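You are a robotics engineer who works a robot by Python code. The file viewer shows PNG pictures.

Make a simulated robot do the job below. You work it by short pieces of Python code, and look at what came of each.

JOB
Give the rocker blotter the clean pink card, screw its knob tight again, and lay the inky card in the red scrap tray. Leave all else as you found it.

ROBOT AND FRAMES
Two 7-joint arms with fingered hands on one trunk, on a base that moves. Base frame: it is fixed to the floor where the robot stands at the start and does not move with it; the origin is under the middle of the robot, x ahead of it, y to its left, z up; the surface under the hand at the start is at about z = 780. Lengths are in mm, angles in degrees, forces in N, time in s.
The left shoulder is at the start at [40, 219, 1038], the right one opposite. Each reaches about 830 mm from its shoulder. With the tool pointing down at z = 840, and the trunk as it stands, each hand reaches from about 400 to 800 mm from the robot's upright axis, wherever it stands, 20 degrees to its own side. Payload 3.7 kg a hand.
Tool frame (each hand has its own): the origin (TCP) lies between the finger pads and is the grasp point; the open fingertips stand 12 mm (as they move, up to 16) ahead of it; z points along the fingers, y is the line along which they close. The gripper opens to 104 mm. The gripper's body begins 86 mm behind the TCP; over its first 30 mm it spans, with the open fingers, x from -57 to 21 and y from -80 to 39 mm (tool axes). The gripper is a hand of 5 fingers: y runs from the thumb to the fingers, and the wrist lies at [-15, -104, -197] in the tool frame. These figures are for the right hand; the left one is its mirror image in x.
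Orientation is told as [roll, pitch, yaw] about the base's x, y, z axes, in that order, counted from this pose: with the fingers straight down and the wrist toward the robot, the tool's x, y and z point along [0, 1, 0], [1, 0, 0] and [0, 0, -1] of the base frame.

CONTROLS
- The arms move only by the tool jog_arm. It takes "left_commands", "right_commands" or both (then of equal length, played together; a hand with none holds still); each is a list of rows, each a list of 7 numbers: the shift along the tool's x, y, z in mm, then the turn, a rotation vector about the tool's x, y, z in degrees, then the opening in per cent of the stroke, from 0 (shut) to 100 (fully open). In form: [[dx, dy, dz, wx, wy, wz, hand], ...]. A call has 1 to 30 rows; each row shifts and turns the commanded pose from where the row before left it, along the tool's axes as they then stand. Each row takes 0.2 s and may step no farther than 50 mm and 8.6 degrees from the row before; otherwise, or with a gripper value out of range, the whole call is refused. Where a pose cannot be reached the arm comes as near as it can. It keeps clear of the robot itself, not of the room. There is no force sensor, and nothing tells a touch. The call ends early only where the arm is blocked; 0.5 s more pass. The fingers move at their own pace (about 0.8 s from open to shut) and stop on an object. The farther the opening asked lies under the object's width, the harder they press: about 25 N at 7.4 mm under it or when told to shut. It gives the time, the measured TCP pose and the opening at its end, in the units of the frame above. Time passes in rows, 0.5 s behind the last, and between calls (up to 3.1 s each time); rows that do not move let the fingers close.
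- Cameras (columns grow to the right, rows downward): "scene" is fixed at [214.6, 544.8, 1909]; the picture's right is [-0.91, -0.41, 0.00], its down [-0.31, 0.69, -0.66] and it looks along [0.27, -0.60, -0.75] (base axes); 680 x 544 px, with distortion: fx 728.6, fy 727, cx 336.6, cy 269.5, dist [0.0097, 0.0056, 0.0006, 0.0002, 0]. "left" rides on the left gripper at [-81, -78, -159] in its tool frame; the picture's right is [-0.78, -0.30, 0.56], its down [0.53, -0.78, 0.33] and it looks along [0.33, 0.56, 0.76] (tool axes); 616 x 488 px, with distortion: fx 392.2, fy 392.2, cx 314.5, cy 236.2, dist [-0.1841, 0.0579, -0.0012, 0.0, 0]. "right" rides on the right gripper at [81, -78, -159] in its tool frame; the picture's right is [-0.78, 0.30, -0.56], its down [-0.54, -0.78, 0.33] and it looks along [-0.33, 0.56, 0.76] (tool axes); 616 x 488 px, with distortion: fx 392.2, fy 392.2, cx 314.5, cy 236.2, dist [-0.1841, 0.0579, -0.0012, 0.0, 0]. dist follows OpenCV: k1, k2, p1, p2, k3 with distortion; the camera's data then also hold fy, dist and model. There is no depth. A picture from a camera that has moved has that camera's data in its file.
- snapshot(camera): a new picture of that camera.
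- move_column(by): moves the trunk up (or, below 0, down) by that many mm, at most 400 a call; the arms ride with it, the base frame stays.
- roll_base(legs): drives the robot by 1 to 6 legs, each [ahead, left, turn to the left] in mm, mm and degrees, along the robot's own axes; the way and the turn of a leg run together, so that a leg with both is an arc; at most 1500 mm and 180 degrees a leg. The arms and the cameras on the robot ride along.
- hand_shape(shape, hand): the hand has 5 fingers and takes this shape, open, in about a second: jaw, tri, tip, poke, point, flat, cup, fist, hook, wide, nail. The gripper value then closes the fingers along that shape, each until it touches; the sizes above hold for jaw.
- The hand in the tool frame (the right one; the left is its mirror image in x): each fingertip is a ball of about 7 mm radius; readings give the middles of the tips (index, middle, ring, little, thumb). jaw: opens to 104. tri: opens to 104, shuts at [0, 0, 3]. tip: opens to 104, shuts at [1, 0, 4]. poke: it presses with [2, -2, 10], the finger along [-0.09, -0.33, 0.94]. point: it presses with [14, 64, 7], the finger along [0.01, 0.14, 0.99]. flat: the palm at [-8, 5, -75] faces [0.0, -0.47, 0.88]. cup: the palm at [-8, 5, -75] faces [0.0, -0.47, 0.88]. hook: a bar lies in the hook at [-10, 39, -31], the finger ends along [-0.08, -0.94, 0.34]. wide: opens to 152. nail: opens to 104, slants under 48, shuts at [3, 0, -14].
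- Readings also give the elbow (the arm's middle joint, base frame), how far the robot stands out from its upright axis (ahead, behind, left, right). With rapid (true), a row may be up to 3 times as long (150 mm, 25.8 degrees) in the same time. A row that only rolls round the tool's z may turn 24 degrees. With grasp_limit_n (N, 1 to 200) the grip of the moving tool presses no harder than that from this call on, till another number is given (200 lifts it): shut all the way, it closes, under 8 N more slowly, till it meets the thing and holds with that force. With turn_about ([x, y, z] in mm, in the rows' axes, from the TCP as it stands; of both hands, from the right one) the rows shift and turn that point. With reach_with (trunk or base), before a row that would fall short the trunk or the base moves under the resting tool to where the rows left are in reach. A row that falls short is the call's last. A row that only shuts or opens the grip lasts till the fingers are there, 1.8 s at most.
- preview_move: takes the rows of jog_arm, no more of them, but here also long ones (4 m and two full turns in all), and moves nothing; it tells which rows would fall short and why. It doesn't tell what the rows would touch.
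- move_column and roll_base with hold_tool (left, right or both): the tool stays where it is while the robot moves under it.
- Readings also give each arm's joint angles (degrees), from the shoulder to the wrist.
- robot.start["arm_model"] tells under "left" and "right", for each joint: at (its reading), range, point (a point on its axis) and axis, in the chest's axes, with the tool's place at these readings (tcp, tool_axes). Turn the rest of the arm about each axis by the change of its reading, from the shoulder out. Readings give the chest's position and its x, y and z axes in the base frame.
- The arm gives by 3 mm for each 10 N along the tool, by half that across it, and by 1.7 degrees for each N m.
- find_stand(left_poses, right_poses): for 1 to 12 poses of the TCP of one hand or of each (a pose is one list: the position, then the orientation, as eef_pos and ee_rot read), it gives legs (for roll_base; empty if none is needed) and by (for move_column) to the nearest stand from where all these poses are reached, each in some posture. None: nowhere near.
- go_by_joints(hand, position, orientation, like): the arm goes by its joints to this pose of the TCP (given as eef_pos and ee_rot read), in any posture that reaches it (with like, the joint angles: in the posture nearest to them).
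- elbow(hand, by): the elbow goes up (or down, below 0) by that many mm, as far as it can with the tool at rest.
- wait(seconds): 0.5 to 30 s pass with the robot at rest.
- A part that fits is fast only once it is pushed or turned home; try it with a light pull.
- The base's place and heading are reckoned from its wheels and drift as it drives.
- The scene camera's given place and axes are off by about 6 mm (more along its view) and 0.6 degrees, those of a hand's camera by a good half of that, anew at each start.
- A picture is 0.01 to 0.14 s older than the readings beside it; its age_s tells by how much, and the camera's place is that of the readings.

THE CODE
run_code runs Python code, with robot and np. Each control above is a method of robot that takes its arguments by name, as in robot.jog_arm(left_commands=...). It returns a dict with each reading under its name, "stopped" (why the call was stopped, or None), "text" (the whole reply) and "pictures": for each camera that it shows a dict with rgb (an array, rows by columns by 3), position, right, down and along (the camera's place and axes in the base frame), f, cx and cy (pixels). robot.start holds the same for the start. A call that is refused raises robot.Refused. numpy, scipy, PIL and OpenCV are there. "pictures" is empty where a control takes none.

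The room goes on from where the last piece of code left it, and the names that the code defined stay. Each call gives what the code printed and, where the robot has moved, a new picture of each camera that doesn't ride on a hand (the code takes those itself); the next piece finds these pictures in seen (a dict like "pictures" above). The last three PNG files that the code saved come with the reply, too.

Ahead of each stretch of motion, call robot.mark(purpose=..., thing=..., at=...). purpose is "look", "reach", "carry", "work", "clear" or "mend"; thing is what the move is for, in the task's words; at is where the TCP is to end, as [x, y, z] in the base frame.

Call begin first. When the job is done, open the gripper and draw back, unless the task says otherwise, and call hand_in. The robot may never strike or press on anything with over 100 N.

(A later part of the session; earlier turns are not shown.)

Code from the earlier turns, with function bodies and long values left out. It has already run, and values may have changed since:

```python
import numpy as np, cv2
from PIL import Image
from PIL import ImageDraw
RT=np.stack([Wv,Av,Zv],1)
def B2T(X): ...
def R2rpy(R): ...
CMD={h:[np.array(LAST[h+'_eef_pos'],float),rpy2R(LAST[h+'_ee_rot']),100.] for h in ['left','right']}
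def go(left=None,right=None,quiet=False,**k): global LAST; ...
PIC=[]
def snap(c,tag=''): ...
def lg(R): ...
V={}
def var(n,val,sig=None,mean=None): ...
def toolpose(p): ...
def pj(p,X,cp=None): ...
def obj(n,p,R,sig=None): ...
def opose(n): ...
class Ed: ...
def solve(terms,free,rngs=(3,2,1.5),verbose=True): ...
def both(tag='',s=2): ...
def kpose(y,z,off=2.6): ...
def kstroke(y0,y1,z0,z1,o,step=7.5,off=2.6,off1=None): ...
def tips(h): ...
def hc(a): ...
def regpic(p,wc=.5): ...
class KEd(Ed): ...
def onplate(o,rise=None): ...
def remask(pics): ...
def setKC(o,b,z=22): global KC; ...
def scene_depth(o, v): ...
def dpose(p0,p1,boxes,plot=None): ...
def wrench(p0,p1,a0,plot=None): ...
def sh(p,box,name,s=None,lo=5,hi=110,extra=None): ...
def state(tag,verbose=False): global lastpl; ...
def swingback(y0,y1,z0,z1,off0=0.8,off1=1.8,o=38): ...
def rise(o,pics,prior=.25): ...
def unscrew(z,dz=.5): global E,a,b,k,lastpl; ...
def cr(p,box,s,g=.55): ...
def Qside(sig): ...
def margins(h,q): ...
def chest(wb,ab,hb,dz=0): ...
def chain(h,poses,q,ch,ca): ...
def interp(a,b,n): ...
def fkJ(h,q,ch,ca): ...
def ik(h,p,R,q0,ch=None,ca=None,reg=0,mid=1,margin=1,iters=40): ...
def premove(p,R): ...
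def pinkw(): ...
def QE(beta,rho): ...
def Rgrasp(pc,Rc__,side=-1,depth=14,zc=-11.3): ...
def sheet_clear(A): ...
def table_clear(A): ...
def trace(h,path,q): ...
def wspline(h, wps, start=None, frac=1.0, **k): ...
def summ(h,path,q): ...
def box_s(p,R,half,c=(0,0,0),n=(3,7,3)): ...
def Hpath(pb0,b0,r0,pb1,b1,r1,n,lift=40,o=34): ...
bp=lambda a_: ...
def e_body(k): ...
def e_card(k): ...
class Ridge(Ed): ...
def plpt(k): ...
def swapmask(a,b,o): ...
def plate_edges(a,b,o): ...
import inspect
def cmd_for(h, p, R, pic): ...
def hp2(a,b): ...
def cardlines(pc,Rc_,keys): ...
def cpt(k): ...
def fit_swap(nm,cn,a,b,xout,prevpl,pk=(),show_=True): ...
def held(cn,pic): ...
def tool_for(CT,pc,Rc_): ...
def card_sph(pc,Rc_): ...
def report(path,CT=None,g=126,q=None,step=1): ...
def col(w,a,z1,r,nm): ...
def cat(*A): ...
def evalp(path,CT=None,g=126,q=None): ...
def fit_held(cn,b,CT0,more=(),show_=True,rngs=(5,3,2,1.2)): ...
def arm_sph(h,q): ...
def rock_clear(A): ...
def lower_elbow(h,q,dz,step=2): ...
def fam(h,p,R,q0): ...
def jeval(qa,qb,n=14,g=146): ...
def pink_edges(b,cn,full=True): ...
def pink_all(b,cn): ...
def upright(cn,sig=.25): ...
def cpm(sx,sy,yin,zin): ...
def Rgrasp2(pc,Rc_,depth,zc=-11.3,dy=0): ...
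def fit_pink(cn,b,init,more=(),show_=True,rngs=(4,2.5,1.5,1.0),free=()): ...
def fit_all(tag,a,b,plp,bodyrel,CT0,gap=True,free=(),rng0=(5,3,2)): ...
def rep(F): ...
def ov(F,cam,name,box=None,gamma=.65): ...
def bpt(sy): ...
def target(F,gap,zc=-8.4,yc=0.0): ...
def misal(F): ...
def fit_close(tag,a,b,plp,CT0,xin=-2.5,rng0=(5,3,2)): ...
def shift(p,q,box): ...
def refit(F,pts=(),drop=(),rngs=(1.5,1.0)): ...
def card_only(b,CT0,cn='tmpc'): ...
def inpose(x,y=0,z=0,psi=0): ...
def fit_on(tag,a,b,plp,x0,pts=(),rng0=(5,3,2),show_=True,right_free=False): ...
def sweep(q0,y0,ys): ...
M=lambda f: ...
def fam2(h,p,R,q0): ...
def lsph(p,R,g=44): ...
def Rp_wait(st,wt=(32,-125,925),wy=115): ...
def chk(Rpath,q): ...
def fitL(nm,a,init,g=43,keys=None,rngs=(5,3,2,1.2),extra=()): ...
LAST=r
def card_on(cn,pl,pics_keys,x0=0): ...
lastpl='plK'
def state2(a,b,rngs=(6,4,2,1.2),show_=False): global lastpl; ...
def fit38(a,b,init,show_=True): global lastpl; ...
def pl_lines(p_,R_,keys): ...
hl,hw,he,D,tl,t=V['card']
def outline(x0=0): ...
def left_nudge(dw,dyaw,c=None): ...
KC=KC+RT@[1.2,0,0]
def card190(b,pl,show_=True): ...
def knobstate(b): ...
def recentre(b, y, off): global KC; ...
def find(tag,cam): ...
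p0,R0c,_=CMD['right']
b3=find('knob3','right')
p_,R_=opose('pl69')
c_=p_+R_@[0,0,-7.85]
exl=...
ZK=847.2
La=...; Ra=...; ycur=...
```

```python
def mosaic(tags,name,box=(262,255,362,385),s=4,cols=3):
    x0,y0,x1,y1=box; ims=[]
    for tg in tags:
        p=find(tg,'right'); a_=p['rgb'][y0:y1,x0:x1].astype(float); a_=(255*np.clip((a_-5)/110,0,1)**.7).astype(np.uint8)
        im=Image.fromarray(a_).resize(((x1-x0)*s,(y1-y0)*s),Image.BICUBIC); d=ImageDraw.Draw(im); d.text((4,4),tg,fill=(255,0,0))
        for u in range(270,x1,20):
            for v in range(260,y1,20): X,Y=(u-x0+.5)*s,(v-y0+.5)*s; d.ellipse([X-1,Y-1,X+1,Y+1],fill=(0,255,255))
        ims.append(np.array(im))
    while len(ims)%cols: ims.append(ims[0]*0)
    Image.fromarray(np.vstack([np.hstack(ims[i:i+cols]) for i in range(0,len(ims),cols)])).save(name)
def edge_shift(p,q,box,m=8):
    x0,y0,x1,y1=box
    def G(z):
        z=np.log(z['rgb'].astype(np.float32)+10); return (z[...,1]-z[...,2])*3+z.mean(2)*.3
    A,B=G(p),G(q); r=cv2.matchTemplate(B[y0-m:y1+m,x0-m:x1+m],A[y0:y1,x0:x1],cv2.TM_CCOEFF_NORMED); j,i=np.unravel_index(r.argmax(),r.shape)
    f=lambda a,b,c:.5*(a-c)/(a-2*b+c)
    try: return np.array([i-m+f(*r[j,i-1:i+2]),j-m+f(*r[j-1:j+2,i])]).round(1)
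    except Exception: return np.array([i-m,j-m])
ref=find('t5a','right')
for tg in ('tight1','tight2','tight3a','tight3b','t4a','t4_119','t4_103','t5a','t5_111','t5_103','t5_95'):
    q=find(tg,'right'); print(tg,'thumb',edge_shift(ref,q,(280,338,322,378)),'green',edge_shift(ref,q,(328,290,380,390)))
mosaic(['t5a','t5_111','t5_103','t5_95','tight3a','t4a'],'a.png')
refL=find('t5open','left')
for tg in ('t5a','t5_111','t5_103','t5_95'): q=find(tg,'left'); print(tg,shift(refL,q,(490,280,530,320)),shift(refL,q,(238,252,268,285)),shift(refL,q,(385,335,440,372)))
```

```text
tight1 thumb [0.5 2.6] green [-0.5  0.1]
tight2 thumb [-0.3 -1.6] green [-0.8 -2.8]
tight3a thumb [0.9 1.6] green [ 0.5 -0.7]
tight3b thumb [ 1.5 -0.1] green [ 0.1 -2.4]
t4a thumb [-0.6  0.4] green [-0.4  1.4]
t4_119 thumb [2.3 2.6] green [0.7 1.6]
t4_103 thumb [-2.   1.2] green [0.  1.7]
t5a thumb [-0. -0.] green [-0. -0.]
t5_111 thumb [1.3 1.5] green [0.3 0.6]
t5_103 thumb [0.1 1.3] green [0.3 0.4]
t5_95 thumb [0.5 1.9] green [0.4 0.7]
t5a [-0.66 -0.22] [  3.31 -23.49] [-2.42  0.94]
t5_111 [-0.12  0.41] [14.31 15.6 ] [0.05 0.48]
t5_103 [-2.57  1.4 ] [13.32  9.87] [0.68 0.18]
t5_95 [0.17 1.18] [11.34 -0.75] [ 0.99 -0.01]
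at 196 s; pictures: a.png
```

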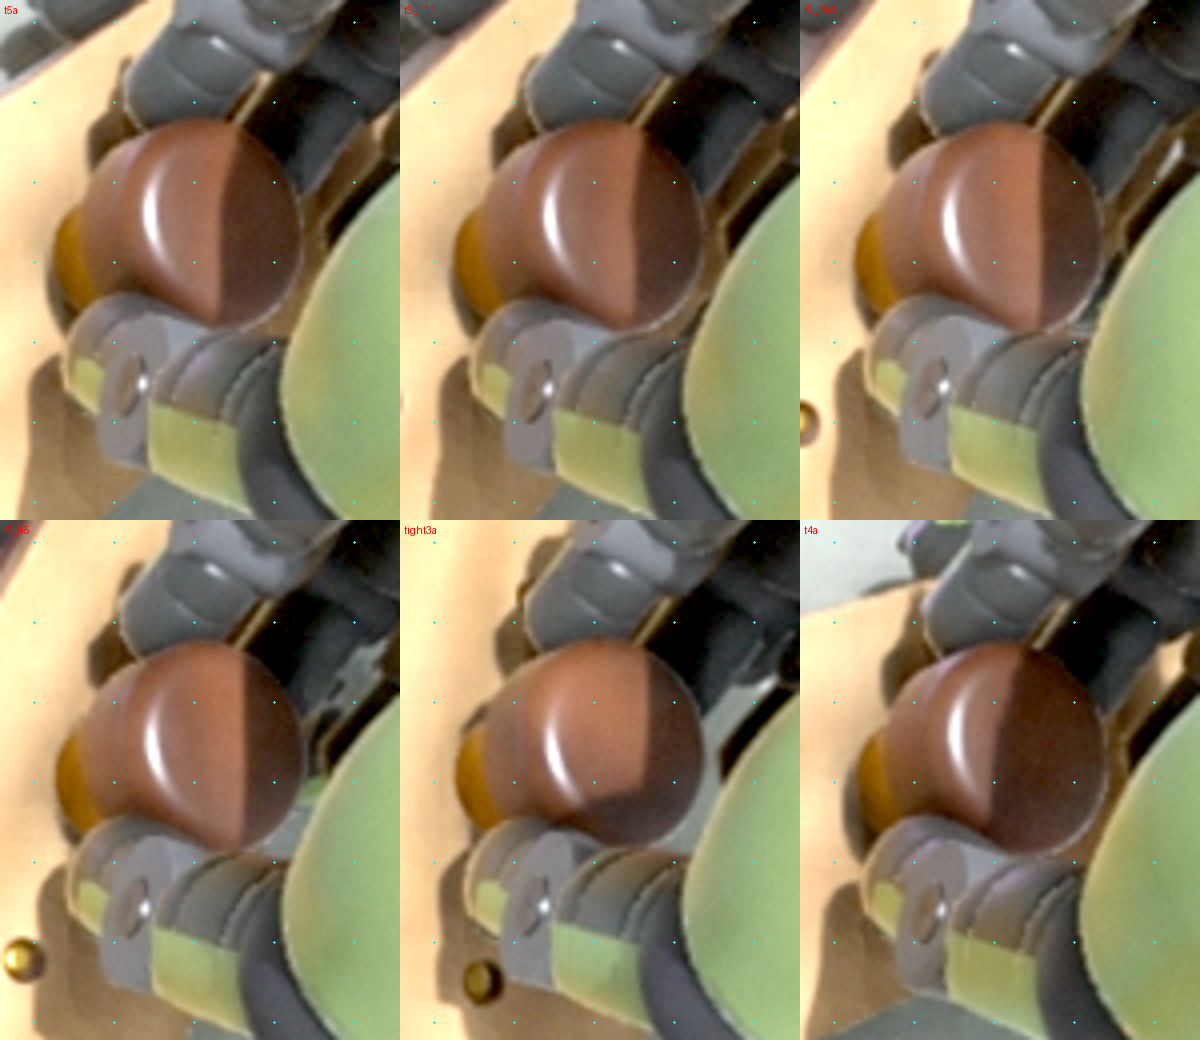

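```python
def knob_px(q):
    # highlight-free measure: left rim of the ferrule and top rim of the cap
    return edge_shift(ref,q,(272,292,300,330))
def step(y1,off=1.2,lim=None,tag=None):
    global ycur,La,Ra
    kw={} if lim is None else {'grasp_limit_n':lim}
    go(right=kstroke(ycur,y1,ZK,ZK,0,8.2,off) if y1!=ycur else [(*kpose(y1,ZK,off),0)],quiet=True,**kw); ycur=y1
    tag=tag or 't6_%d'%y1; La=snap('left',tag); Ra=snap('right',tag); regpic(La); regpic(Ra)
    th=edge_shift(ref,Ra,(280,338,322,378),12); kn=knob_px(Ra)
    print(tag,'thumb px',th,'knob px',kn,'tips',tips('right')[[0,1,4]].tolist(),'open',LAST['right_opening'],'plate px',shift(refL,La,(495,283,530,318)),'| left',tips('left')[[0,1,4]].tolist())
    return th,kn
tags=['t5_95']
for y1 in (79,63):
    th,kn=step(y1,lim=10); tags.append('t6_%d'%y1)
    if abs(th[0])>3 or np.abs(kn).max()>3.5: break
mosaic(tags,'a.png')
```

```text
t6_79 thumb px [-0.4  0.7] knob px [ 1.2 -0.1] tips [[6.0, 15.7, 4.1], [-10.2, 17.0, 4.4], [0.9, -17.9, 3.0]] open 20.2 plate px [-0.31 -0.53] | left [[-9.2, 31.1, 3.9], [8.7, 31.3, 4.6], [-1.0, -32.7, 2.6]]
t6_63 thumb px [0.7 1. ] knob px [1.  0.7] tips [[6.0, 15.7, 4.1], [-10.2, 17.0, 4.4], [-0.3, -18.1, 2.9]] open 20.1 plate px [ 1.68 -1.67] | left [[-9.2, 31.1, 3.9], [8.7, 31.3, 4.6], [-1.0, -32.7, 2.6]]
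at 197 s; pictures: scene, a.png
```

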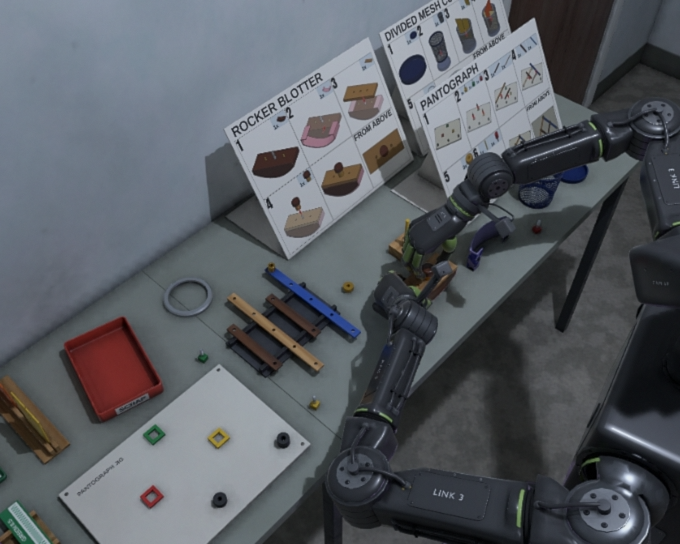

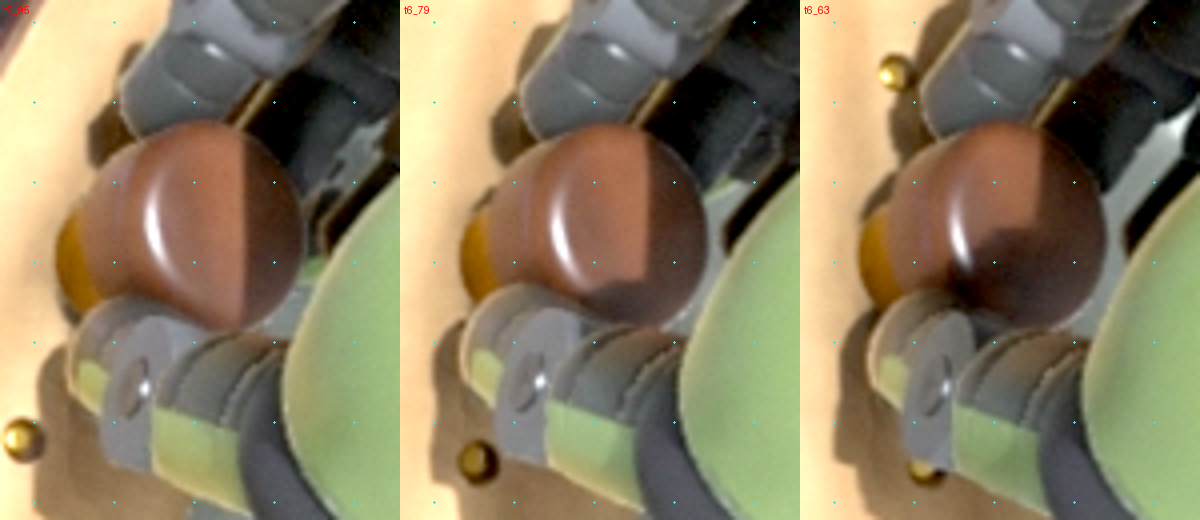

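```python
def crop_at(p,pl,X,r,s,lo=5,hi=190):
    p_,R_=opose(pl); u,v=pj(p,p_+R_@np.array(X,float))[0]
    M=np.array([[s,0,r*s-u*s],[0,s,r*s-v*s]]); a_=cv2.warpAffine(p['rgb'],M,(2*r*s,2*r*s),flags=cv2.INTER_CUBIC).astype(float)
    return (255*np.clip((a_-lo)/(np.percentile(a_,97)-lo),0,1)**.8).astype(np.uint8)
def quickL(p,init,nm):
    obj(nm,*init,[5]*3+[4]*3); q=dict(p); q.pop('mask',None)
    E=[Ed(q,nm,'plate','tx+',.68,.97),Ed(q,nm,'plate','ty+',.55,1),Ed(q,nm,'plate','tx-',.1,.85),Ed(q,nm,'plate','h+'),Ed(q,nm,'plate','ty-',.05,.5)]
    solve(E,['o_'+nm],(5,3,1.5,1),verbose=False)
rows=[]
L_=[(PIC[38],'pl18','tight0'),(PIC[40],'pl19','tightH'),(PIC[44],'pl21','tight y62'),(PIC[68],'pl33','-120'),(PIC[72],'pl35','-290'),(PIC[76],'pl37','-460'),(find('lowgrip','left'),'plK','lowgrip'),(find('tight1','left'),'pl63','+152'),(find('tight2','left'),'pl65','+304'),(find('tight3b','left'),'pl68','+456'),(find('t6_79','left'),'pl73','+528'),(La,'pl73','+544')]
ims=[]
for i,(p,pl,lab) in enumerate(L_):
    quickL(p,opose(pl),'q%d'%i); a_=crop_at(p,'q%d'%i,[0,27.9,0],9,16); im=Image.fromarray(a_); d=ImageDraw.Draw(im); d.text((4,4),lab,fill=(0,0,255)); d.line([(140,144),(148,144)],fill='cyan'); d.line([(144,140),(144,148)],fill='cyan'); ims.append(np.array(im))
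Image.fromarray(np.vstack([np.hstack(ims[i:i+4]) for i in (0,4,8)])).save('a.png')
```

```text
at 197 s; pictures: a.png
```

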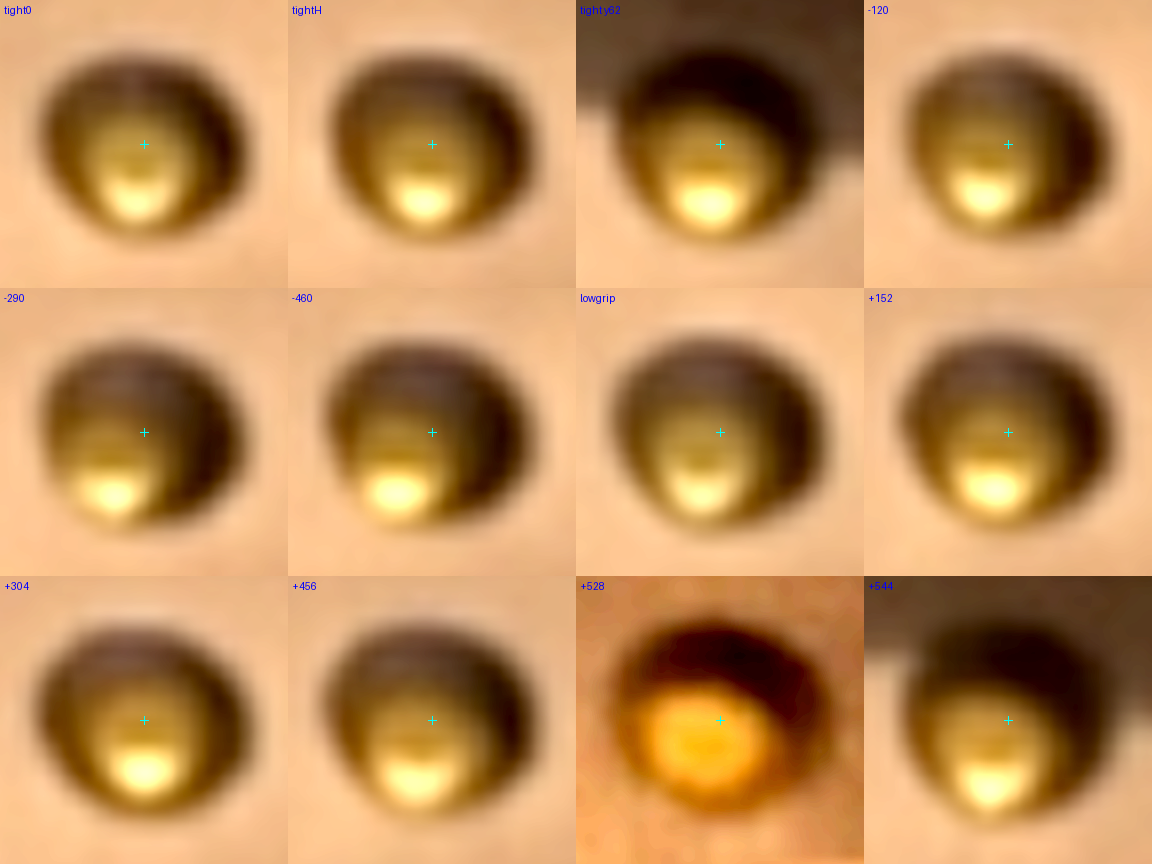

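```python
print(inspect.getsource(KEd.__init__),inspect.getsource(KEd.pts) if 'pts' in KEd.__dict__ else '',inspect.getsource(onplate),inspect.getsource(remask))
def rise2(tag,pl,cams=('right',),pics=None):
    pics=pics or [find(tag,'left'),find(tag,'right')]; remask(pics)
    use=[p for p in pics if p['cam'] in cams]
    var('rise',[0,0,.5],[.2,.2,10],mean=[0,0.25,.5]); E=[KEd(p,onplate(pl,'rise'),thr=.008) for p in use]
    sd=solve(E,['rise'],(3,1.5,1.2),verbose=False); print(tag,pl,cams,'rise',V['rise'],sd['rise'],[len(e.idx) for e in E]); return E
for tg,pl in (('knob0','pl61'),('knob1','pl64'),('knob2','pl66'),('knob3','pl69'),('t5open','pl73')): rise2(tg,pl)
for tg,pl in (('tight1','pl63'),('tight2','pl65'),('tight3b','pl68'),('tight3a','pl67')): rise2(tg,pl,('left','right'))
for i,pl in ((40,'pl19'),(46,'pl22'),(68,'pl33'),(72,'pl35'),(76,'pl37')): rise2(PIC[i]['tag'],pl,('left','right'),[PIC[i],PIC[i+1]])
```

```text
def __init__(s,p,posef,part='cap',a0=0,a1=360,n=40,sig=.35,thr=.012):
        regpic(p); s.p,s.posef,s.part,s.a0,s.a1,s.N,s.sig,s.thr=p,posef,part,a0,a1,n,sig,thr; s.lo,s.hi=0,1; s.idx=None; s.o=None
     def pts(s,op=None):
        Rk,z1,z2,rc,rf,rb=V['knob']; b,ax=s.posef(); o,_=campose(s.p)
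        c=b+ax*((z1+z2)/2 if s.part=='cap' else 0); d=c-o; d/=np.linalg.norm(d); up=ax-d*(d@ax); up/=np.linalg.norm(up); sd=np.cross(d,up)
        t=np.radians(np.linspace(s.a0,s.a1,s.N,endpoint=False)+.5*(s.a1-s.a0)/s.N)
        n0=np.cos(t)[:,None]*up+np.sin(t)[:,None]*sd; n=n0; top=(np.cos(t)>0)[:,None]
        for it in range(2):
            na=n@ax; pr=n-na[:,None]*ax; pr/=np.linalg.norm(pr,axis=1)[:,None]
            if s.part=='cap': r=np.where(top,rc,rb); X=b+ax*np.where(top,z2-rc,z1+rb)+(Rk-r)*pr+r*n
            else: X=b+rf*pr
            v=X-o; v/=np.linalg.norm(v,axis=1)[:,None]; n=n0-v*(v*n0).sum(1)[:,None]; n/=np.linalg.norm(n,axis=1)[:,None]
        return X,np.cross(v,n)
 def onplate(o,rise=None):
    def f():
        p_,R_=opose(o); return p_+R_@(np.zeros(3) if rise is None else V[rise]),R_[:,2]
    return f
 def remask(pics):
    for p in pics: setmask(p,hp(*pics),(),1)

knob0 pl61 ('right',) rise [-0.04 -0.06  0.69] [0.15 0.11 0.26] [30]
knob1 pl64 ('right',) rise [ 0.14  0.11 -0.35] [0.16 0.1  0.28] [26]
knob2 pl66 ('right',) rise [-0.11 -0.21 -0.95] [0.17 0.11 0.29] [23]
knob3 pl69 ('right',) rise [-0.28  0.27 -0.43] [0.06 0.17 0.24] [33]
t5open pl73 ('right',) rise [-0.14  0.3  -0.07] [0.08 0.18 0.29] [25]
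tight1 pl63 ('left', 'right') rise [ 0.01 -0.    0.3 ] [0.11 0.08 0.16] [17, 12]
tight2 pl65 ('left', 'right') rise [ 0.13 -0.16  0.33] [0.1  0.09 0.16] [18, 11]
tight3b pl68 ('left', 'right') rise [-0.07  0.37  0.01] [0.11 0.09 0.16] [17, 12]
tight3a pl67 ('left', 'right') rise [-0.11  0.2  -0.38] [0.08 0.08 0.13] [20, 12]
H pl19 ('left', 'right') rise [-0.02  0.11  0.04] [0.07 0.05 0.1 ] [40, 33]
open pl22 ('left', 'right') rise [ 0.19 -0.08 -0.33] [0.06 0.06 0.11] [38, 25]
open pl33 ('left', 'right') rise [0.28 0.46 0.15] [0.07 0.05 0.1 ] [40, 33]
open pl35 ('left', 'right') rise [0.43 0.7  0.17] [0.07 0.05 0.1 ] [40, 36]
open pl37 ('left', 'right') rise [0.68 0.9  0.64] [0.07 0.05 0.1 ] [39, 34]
at 197 s; pictures: none, as the robot has not moved
```

```python
for y1 in (50,38):
    th,kn=step(y1,lim=12); tags.append('t6_%d'%y1)
    if abs(th[0])>3 or np.abs(kn).max()>3.5: break
mosaic(tags[1:],'a.png',cols=2)
```

```text
t6_50 thumb px [-2.5 -2.6] knob px [ 4.3 -1.4] tips [[5.9, 13.9, 3.2], [-11.7, 17.5, 4.3], [2.9, -16.9, 2.0]] open 19.6 plate px [2.19 1.66] | left [[-9.1, 32.5, 4.1], [8.7, 31.3, 4.6], [-1.7, -32.1, 3.3]]
at 198 s; pictures: scene, a.png
```

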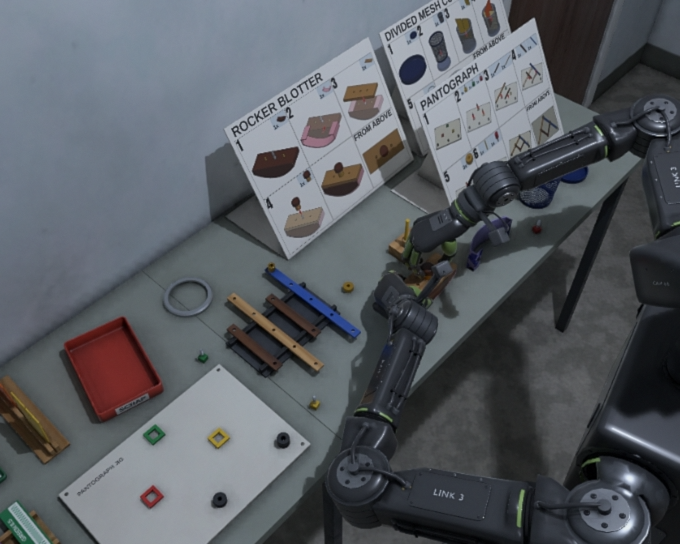

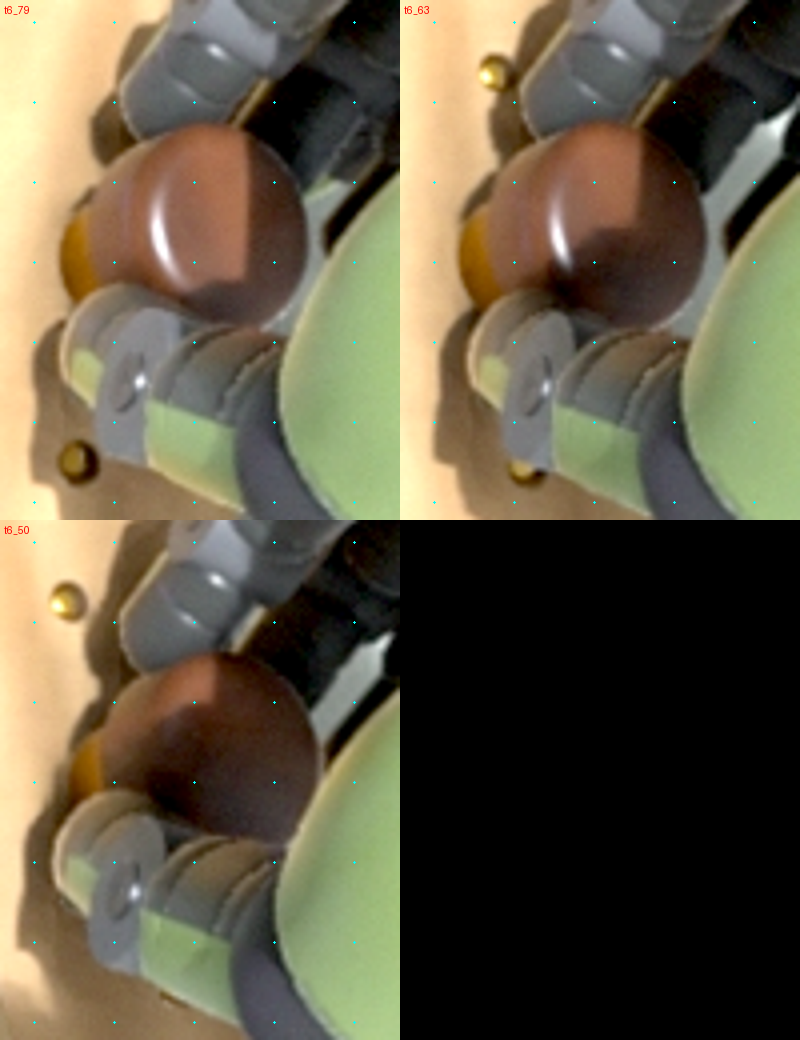

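```python
for i,pl in [(25,'pl10'),(27,'pl11'),(29,'pl12'),(31,'pl13'),(33,'pl14'),(35,'pl15'),(41,'pl19'),(43,'pl20'),(45,'pl21'),(47,'pl22'),(49,'pl23'),(51,'pl24'),(53,'pl25'),(55,'pl26'),(57,'pl27'),(59,'pl28'),(61,'pl29'),(63,'pl30'),(65,'pl31'),(67,'pl32'),(71,'pl34'),(75,'pl36')]:
    b=PIC[i]; p_,R_=opose(pl); tp,tR=toolpose(b); k=tR.T@(p_+R_[:,2]*22-tp); T_=np.array(b['rd']['right_fingertips'])
    ang=lambda t,s:np.degrees(np.arctan2(t[0]-k[0],s*(t[1]-k[1]))); rr=lambda t:np.hypot(*(t-k)[:2])
    print(i,b['tag'],b['cmd']['right'][2],'knob',k.round(1),'tips',T_[[0,1,4],:2].tolist(),'ang %.0f %.0f %.0f'%(ang(T_[0],1),ang(T_[1],1),ang(T_[4],-1)),'r %.1f %.1f %.1f'%(rr(T_[0]),rr(T_[1]),rr(T_[4])),'yaw %.1f'%lg(RT.T@R_)[2],'px',edge_shift(ref,b,(280,338,322,378),12))
mosaic(['closed','y70','y78','y84','y90','y98'],'a.png')
```

```text
25 c 0 knob [1.4 0.4 4.7] tips [[6.0, 19.8], [-10.9, 15.1], [-0.1, -17.2]] ang 13 -40 -5 r 19.9 19.2 17.6 yaw -2.9 px [ 1.2 -2.6]
27 y160 0 knob [0.6 2.3 2.8] tips [[6.2, 19.2], [-12.1, 14.3], [2.4, -16.1]] ang 18 -47 6 r 17.8 17.4 18.5 yaw -3.2 px [-0.2 -7.7]
29 y168 0 knob [2.5 2.1 4.2] tips [[6.4, 19.8], [-11.0, 13.0], [4.3, -15.2]] ang 12 -51 6 r 18.1 17.3 17.4 yaw -3.7 px [-2.  -9.2]
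31 y178 0 knob [3.6 2.5 4.2] tips [[6.4, 19.8], [-11.0, 13.0], [3.3, -15.0]] ang 9 -54 -1 r 17.6 18.0 17.5 yaw -2.9 px [-1.6 -8.6]
33 y188 0 knob [2.1 1.8 2.8] tips [[6.8, 18.8], [-10.6, 14.0], [-0.5, -15.4]] ang 16 -46 -9 r 17.6 17.6 17.4 yaw -2.6 px [ 3.3 -4.6]
35 y198 0 knob [2.5 1.6 3.6] tips [[6.3, 7.3], [-9.8, 13.1], [-5.9, 7.6]] ang 34 -47 -126 r 6.8 16.8 10.3 yaw -2.2 px [-9.  -2.5]
41 H 40.0 knob [-2.9 -0.5  4.5] tips [[6.9, 28.0], [-10.9, 27.8], [0.0, -29.5]] ang 19 -16 6 r 30.1 29.4 29.2 yaw -1.3 px [  5 -12]
43 y50 10 knob [-1.6 -0.1  3. ] tips [[5.8, 17.4], [-11.6, 16.1], [2.9, -16.7]] ang 23 -32 15 r 19.0 19.0 17.2 yaw -0.1 px [-3.8 -2.6]
45 y62 10 knob [-4.5 -0.2  3. ] tips [[6.2, 15.1], [-11.5, 16.6], [2.8, -16.3]] ang 35 -22 25 r 18.7 18.2 17.7 yaw 0.8 px [-2.7 -3.2]
47 open 33 knob [0.7 0.  2.8] tips [[6.5, 23.8], [-10.7, 24.5], [0.9, -24.7]] ang 14 -25 1 r 24.5 27.0 24.7 yaw -0.7 px [-4 12]
49 closed 0 knob [ 0.7 -0.2  3.2] tips [[6.3, 16.5], [-12.0, 13.9], [-0.9, -18.1]] ang 18 -42 -5 r 17.6 19.0 17.9 yaw -1.0 px [0.6 1.9]
51 y70 0 knob [ 1.6 -0.3  3.2] tips [[6.3, 16.5], [-11.8, 13.8], [2.0, -18.8]] ang 16 -44 1 r 17.4 19.4 18.5 yaw -0.7 px [-2.3  0.6]
53 y78 0 knob [2.  0.2 3.2] tips [[5.2, 16.8], [-10.2, 12.8], [3.9, -17.4]] ang 11 -44 6 r 16.9 17.5 17.7 yaw -0.3 px [-4.2 -2.8]
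55 y84 0 knob [ 1.7 -0.3  2.8] tips [[5.2, 16.8], [-10.8, 13.8], [3.4, -17.5]] ang 12 -42 6 r 17.4 18.8 17.3 yaw -0.3 px [-3.3 -2.4]
57 y90 0 knob [-0.3  0.1  3.2] tips [[5.2, 16.8], [-12.3, 13.7], [-0.7, -16.7]] ang 18 -41 -2 r 17.6 18.2 16.8 yaw -0.2 px [2.1 0.6]
59 y98 0 knob [-1.4 -0.1  3.4] tips [[4.3, 15.6], [-11.8, 15.3], [-2.7, -18.7]] ang 20 -34 -4 r 16.7 18.6 18.7 yaw -0.2 px [5.4 1.6]
61 y106 0 knob [-0.8 -0.6  3.3] tips [[7.0, 14.8], [-10.7, 13.8], [-2.7, -18.7]] ang 27 -34 -6 r 17.3 17.5 18.2 yaw -0.3 px [5.2 2.5]
63 y120 0 knob [-0.3 -1.1  3.7] tips [[7.4, 16.3], [-10.7, 13.8], [-1.0, -20.3]] ang 24 -35 -2 r 19.1 18.2 19.2 yaw -0.3 px [1.6 3.9]
65 y150 0 knob [-0.4 -1.4  4.1] tips [[6.4, 16.2], [-10.7, 13.8], [-0.9, -19.6]] ang 21 -34 -1 r 18.9 18.3 18.2 yaw -0.1 px [0.5 1.9]
67 y206 0 knob [ 0.1 -0.7  3.4] tips [[7.5, 16.3], [-11.3, 14.9], [-0.1, -20.3]] ang 24 -36 -1 r 18.5 19.3 19.6 yaw 0.1 px [-0.7  4.5]
71 end 0 knob [-1.5 -4.7  1.3] tips [[5.9, 16.8], [-11.0, 17.1], [0.7, -17.9]] ang 19 -24 9 r 22.7 23.8 13.4 yaw -0.1 px [-1.2 -0.6]
75 end 0 knob [-2.2 -0.1  2.8] tips [[5.8, 17.5], [-11.1, 15.6], [1.3, -18.9]] ang 24 -30 10 r 19.3 18.1 19.1 yaw -0.3 px [-1.2  2.1]
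at 198 s; pictures: a.png
```

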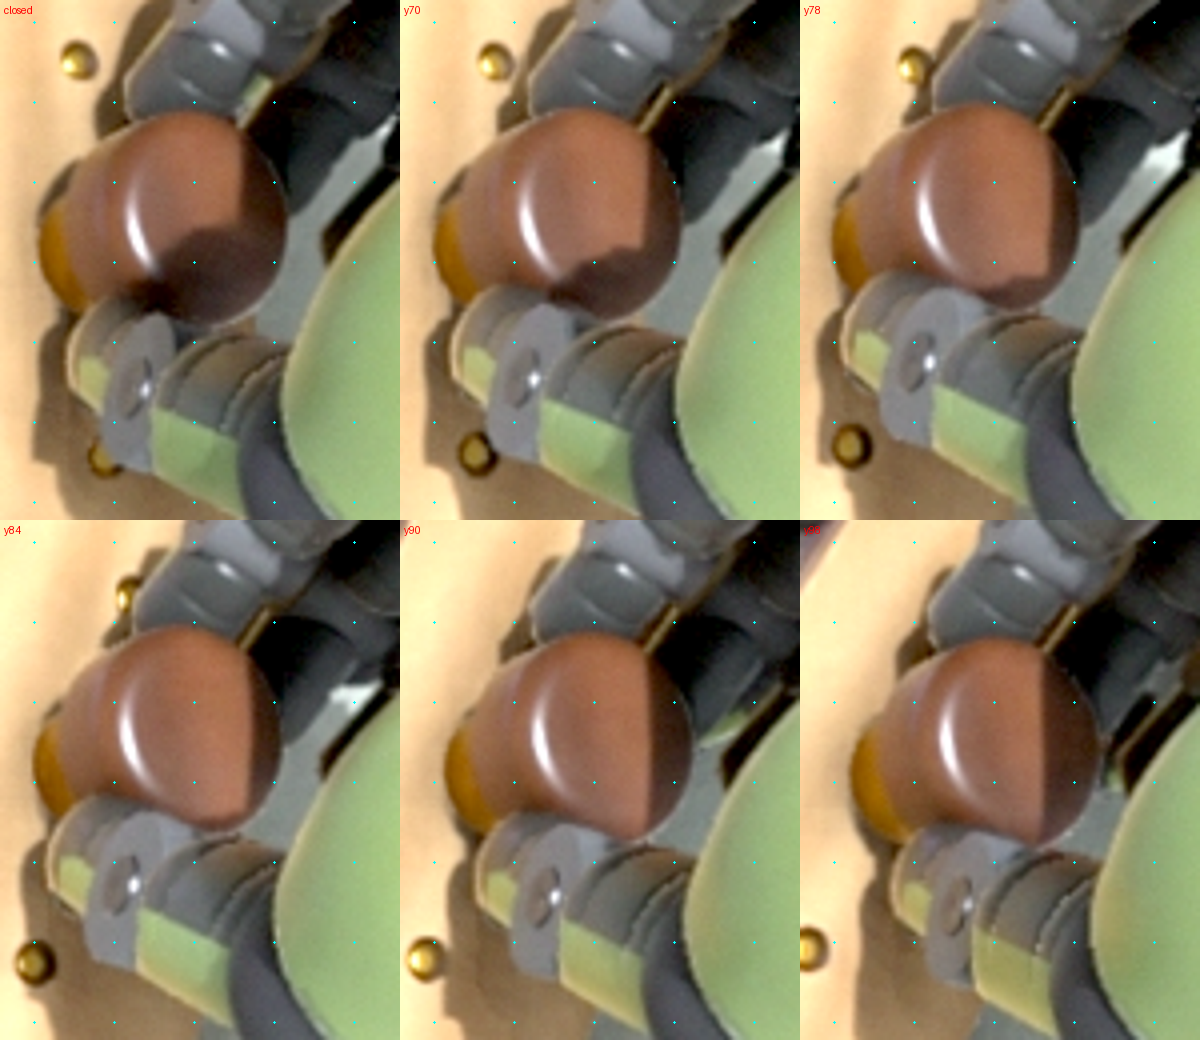

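```python
import inspect
print(ycur,ZK,KC,B2T(KC) if len(KC)==3 else None)
print({h:(B2T(CMD[h][0]),R2rpy(CMD[h][1]),CMD[h][2]) for h in CMD})
print(LAST['text'])
```

```text
50 847.2 [ 433.99 -350.78    0.  ] [6.6  1.37 0.  ]
{'left': (array([  6.23,  37.08, 806.71]), array([-42.33,   0.1 , -19.23]), np.float64(34.0)), 'right': (array([  5.68,   2.14, 847.2 ]), array([ 0. ,  0. , 31.6]), 0)}
time_s: 198.3
left_eef_pos: [444.1, -316.4, 807.8]
left_ee_rot: [-42.3, 0.2, -19.5]
left_opening: 47.6
left_shape: tri
left_fingertips: [[-9.1, 32.5, 4.1], [8.7, 31.3, 4.6], [25.2, -3.3, -65.8], [36.9, -6.2, -71.1], [-1.7, -32.1, 3.3]]
left_joint angles: [72.0, 14.7, -86.1, 95.9, 42.6, -44.2, 94.9]
left_elbow: [359.7, 145.7, 946.1]
right_eef_pos: [431.4, -347.4, 849.3]
right_ee_rot: [0.2, -0.2, 31.8]
right_opening: 19.6
right_shape: jaw
right_fingertips: [[5.9, 13.9, 3.2], [-11.7, 17.5, 4.3], [-26.9, 10.6, 0.1], [-42.7, 14.5, -12.1], [2.9, -16.9, 2.0]]
right_joint angles: [116.8, 61.2, -121.7, 116.5, 86.6, -41.6, 18.8]
right_elbow: [129.3, -600.4, 1106.6]
right joints allow a turn about the tool's z of: [170.0, -180.0]
trunk travel left (down, up): [-278.0, 193.0]
robot x, y, heading: [-4.6, -93.5, -6.4]
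stands out: [546.0, 408.0, 336.0, 565.0]
chest position: [-5.3, -95.3, 1040.1]
chest axes: [[0.9937, -0.1124, -0.0012], [0.1124, 0.9937, 0.0012], [0.001, -0.0013, 1.0]]
at 198 s; pictures: none, as the robot has not moved
```

```python
La,Ra=both('ctx_a',s=2)
sc=robot.snapshot(camera='scene')
Image.fromarray(sc['pictures']['scene']['rgb']).resize((1360,1088),Image.LANCZOS).save('s.png')
print(V)
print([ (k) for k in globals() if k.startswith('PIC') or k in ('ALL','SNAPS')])
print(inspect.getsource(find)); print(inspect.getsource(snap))
```

```text
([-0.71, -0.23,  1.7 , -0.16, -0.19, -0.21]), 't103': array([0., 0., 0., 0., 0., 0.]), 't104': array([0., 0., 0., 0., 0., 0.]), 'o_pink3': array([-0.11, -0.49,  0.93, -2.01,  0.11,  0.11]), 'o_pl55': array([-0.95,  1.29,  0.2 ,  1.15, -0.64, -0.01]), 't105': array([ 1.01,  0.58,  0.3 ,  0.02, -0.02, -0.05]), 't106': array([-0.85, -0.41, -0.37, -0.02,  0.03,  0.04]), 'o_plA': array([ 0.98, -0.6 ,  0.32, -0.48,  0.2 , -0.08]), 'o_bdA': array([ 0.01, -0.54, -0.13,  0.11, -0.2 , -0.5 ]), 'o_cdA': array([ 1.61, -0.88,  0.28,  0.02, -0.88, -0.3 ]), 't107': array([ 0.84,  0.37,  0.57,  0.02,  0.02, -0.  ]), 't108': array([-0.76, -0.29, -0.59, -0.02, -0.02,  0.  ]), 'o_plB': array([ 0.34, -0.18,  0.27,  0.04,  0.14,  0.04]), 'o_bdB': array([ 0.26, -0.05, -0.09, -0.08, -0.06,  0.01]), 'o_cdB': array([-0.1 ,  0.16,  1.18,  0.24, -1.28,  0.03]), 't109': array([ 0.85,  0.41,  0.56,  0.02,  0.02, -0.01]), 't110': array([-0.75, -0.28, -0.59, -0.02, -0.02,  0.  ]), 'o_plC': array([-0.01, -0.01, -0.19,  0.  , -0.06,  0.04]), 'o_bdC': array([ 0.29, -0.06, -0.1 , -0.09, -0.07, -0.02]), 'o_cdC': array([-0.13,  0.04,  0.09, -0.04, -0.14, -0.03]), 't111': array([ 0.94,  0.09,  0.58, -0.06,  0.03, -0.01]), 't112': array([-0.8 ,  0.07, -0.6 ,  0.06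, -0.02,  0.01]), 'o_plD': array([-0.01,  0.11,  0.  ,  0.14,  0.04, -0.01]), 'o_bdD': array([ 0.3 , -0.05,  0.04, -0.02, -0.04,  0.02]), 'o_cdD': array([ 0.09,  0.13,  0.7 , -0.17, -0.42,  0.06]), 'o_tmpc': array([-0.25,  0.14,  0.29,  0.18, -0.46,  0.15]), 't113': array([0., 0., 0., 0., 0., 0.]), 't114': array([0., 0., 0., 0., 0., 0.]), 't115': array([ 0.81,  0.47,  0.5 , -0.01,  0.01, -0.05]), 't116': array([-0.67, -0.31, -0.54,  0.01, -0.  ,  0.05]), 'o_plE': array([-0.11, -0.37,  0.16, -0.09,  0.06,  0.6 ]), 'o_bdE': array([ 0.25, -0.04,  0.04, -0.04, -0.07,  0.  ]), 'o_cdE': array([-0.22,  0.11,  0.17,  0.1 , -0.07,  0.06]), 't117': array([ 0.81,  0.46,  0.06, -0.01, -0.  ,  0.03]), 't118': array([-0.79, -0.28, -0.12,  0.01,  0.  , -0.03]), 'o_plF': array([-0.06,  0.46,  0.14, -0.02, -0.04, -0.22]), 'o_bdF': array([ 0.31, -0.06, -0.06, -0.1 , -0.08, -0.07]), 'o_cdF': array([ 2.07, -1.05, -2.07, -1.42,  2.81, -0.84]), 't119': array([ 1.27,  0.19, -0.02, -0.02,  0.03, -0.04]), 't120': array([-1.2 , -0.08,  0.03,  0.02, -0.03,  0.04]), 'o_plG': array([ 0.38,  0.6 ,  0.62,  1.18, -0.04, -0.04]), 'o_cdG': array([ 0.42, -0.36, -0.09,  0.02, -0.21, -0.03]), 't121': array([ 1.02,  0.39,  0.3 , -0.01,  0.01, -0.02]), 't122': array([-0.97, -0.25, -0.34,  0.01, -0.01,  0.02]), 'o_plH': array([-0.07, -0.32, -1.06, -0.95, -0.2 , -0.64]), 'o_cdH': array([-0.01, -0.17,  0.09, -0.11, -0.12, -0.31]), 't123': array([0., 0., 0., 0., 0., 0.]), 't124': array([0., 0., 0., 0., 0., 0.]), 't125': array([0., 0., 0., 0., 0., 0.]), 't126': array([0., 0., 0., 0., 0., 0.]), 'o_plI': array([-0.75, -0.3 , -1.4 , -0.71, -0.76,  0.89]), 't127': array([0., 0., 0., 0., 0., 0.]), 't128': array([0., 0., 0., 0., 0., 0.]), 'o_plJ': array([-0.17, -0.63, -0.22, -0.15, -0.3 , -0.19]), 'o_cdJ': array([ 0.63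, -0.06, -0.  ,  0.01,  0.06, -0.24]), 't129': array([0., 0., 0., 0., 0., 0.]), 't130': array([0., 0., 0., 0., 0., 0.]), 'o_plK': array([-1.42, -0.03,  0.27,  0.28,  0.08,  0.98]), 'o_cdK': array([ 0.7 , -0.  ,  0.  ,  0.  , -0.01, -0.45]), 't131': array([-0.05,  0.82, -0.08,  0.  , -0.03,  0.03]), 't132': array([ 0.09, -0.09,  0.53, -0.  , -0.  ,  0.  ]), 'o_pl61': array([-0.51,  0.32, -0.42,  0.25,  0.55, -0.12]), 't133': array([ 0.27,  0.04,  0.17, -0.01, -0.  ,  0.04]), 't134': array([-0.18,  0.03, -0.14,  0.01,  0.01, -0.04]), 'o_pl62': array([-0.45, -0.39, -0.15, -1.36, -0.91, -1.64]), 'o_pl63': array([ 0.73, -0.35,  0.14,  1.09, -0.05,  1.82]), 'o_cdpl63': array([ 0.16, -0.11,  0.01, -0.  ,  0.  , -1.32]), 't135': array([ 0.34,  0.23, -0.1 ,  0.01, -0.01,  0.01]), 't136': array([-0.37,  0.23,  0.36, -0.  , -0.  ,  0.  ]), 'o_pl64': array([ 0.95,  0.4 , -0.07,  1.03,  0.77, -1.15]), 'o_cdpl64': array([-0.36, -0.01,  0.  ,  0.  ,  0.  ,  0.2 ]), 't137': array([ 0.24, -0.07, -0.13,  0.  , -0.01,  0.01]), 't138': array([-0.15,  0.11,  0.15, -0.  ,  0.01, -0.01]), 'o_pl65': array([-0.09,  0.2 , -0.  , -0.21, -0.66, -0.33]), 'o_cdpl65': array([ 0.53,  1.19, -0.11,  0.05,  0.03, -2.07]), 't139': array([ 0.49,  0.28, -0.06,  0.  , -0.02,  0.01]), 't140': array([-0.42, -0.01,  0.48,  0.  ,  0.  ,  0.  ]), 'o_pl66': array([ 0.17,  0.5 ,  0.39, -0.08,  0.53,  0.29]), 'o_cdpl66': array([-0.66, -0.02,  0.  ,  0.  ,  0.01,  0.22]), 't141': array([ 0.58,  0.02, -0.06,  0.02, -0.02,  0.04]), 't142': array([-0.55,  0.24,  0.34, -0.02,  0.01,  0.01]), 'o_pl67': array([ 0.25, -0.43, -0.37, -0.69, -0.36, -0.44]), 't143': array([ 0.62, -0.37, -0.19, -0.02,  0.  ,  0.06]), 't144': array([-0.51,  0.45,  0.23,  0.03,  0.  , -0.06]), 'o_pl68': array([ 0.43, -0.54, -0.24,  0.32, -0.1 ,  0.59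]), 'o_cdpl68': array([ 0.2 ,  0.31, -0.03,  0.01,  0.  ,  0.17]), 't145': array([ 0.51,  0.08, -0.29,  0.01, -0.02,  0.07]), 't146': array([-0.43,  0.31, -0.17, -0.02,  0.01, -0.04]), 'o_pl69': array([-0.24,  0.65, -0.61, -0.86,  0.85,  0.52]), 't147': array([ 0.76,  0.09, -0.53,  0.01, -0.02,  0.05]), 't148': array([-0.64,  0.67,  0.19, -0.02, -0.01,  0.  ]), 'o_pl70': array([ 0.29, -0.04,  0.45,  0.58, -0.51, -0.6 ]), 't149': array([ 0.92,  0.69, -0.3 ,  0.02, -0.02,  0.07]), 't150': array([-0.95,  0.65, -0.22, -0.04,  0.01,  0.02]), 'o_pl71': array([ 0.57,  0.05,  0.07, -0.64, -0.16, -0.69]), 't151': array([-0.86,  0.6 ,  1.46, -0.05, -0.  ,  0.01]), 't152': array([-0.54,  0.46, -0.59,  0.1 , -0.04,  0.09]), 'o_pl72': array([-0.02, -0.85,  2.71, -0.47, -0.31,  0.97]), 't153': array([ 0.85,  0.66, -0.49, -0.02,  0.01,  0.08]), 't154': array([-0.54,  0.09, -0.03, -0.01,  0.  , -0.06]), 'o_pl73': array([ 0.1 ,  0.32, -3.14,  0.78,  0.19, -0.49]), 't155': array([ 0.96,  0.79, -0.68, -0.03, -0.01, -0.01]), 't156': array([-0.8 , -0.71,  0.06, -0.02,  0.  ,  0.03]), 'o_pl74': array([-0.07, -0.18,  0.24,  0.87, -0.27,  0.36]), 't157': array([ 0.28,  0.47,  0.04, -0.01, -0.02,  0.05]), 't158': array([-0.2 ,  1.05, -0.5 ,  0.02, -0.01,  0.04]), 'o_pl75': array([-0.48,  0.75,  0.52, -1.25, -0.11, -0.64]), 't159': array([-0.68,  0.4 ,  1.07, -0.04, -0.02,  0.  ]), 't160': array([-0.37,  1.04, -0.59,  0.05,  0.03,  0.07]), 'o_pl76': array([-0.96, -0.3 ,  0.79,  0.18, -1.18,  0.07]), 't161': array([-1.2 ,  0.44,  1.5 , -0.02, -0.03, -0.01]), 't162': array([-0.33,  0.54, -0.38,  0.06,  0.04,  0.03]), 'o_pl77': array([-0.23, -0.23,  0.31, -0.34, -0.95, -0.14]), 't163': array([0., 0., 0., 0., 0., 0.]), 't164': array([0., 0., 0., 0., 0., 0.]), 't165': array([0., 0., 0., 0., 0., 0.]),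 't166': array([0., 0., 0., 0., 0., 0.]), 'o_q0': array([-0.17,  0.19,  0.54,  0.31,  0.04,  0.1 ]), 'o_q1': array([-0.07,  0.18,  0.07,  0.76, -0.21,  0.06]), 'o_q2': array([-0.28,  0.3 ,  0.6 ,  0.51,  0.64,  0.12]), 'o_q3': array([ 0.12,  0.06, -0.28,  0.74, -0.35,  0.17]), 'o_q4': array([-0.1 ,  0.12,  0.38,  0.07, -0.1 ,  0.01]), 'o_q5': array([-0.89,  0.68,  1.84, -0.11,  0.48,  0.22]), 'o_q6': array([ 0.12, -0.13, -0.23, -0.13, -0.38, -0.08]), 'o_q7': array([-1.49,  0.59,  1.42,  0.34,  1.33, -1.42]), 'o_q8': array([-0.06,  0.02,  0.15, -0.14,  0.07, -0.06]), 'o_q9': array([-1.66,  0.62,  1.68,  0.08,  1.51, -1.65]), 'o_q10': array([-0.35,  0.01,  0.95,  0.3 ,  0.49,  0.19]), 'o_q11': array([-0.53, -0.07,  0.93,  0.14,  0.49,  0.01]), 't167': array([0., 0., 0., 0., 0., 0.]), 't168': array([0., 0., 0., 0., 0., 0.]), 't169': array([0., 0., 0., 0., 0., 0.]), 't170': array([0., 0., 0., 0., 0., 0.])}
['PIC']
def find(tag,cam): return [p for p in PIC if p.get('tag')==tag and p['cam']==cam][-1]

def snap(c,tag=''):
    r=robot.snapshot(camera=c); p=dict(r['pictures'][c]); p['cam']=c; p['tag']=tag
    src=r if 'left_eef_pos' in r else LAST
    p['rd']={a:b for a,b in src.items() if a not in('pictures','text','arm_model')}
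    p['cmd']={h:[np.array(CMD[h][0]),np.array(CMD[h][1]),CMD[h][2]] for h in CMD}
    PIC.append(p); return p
at 198 s; pictures: l.png, r.png, s.png
```

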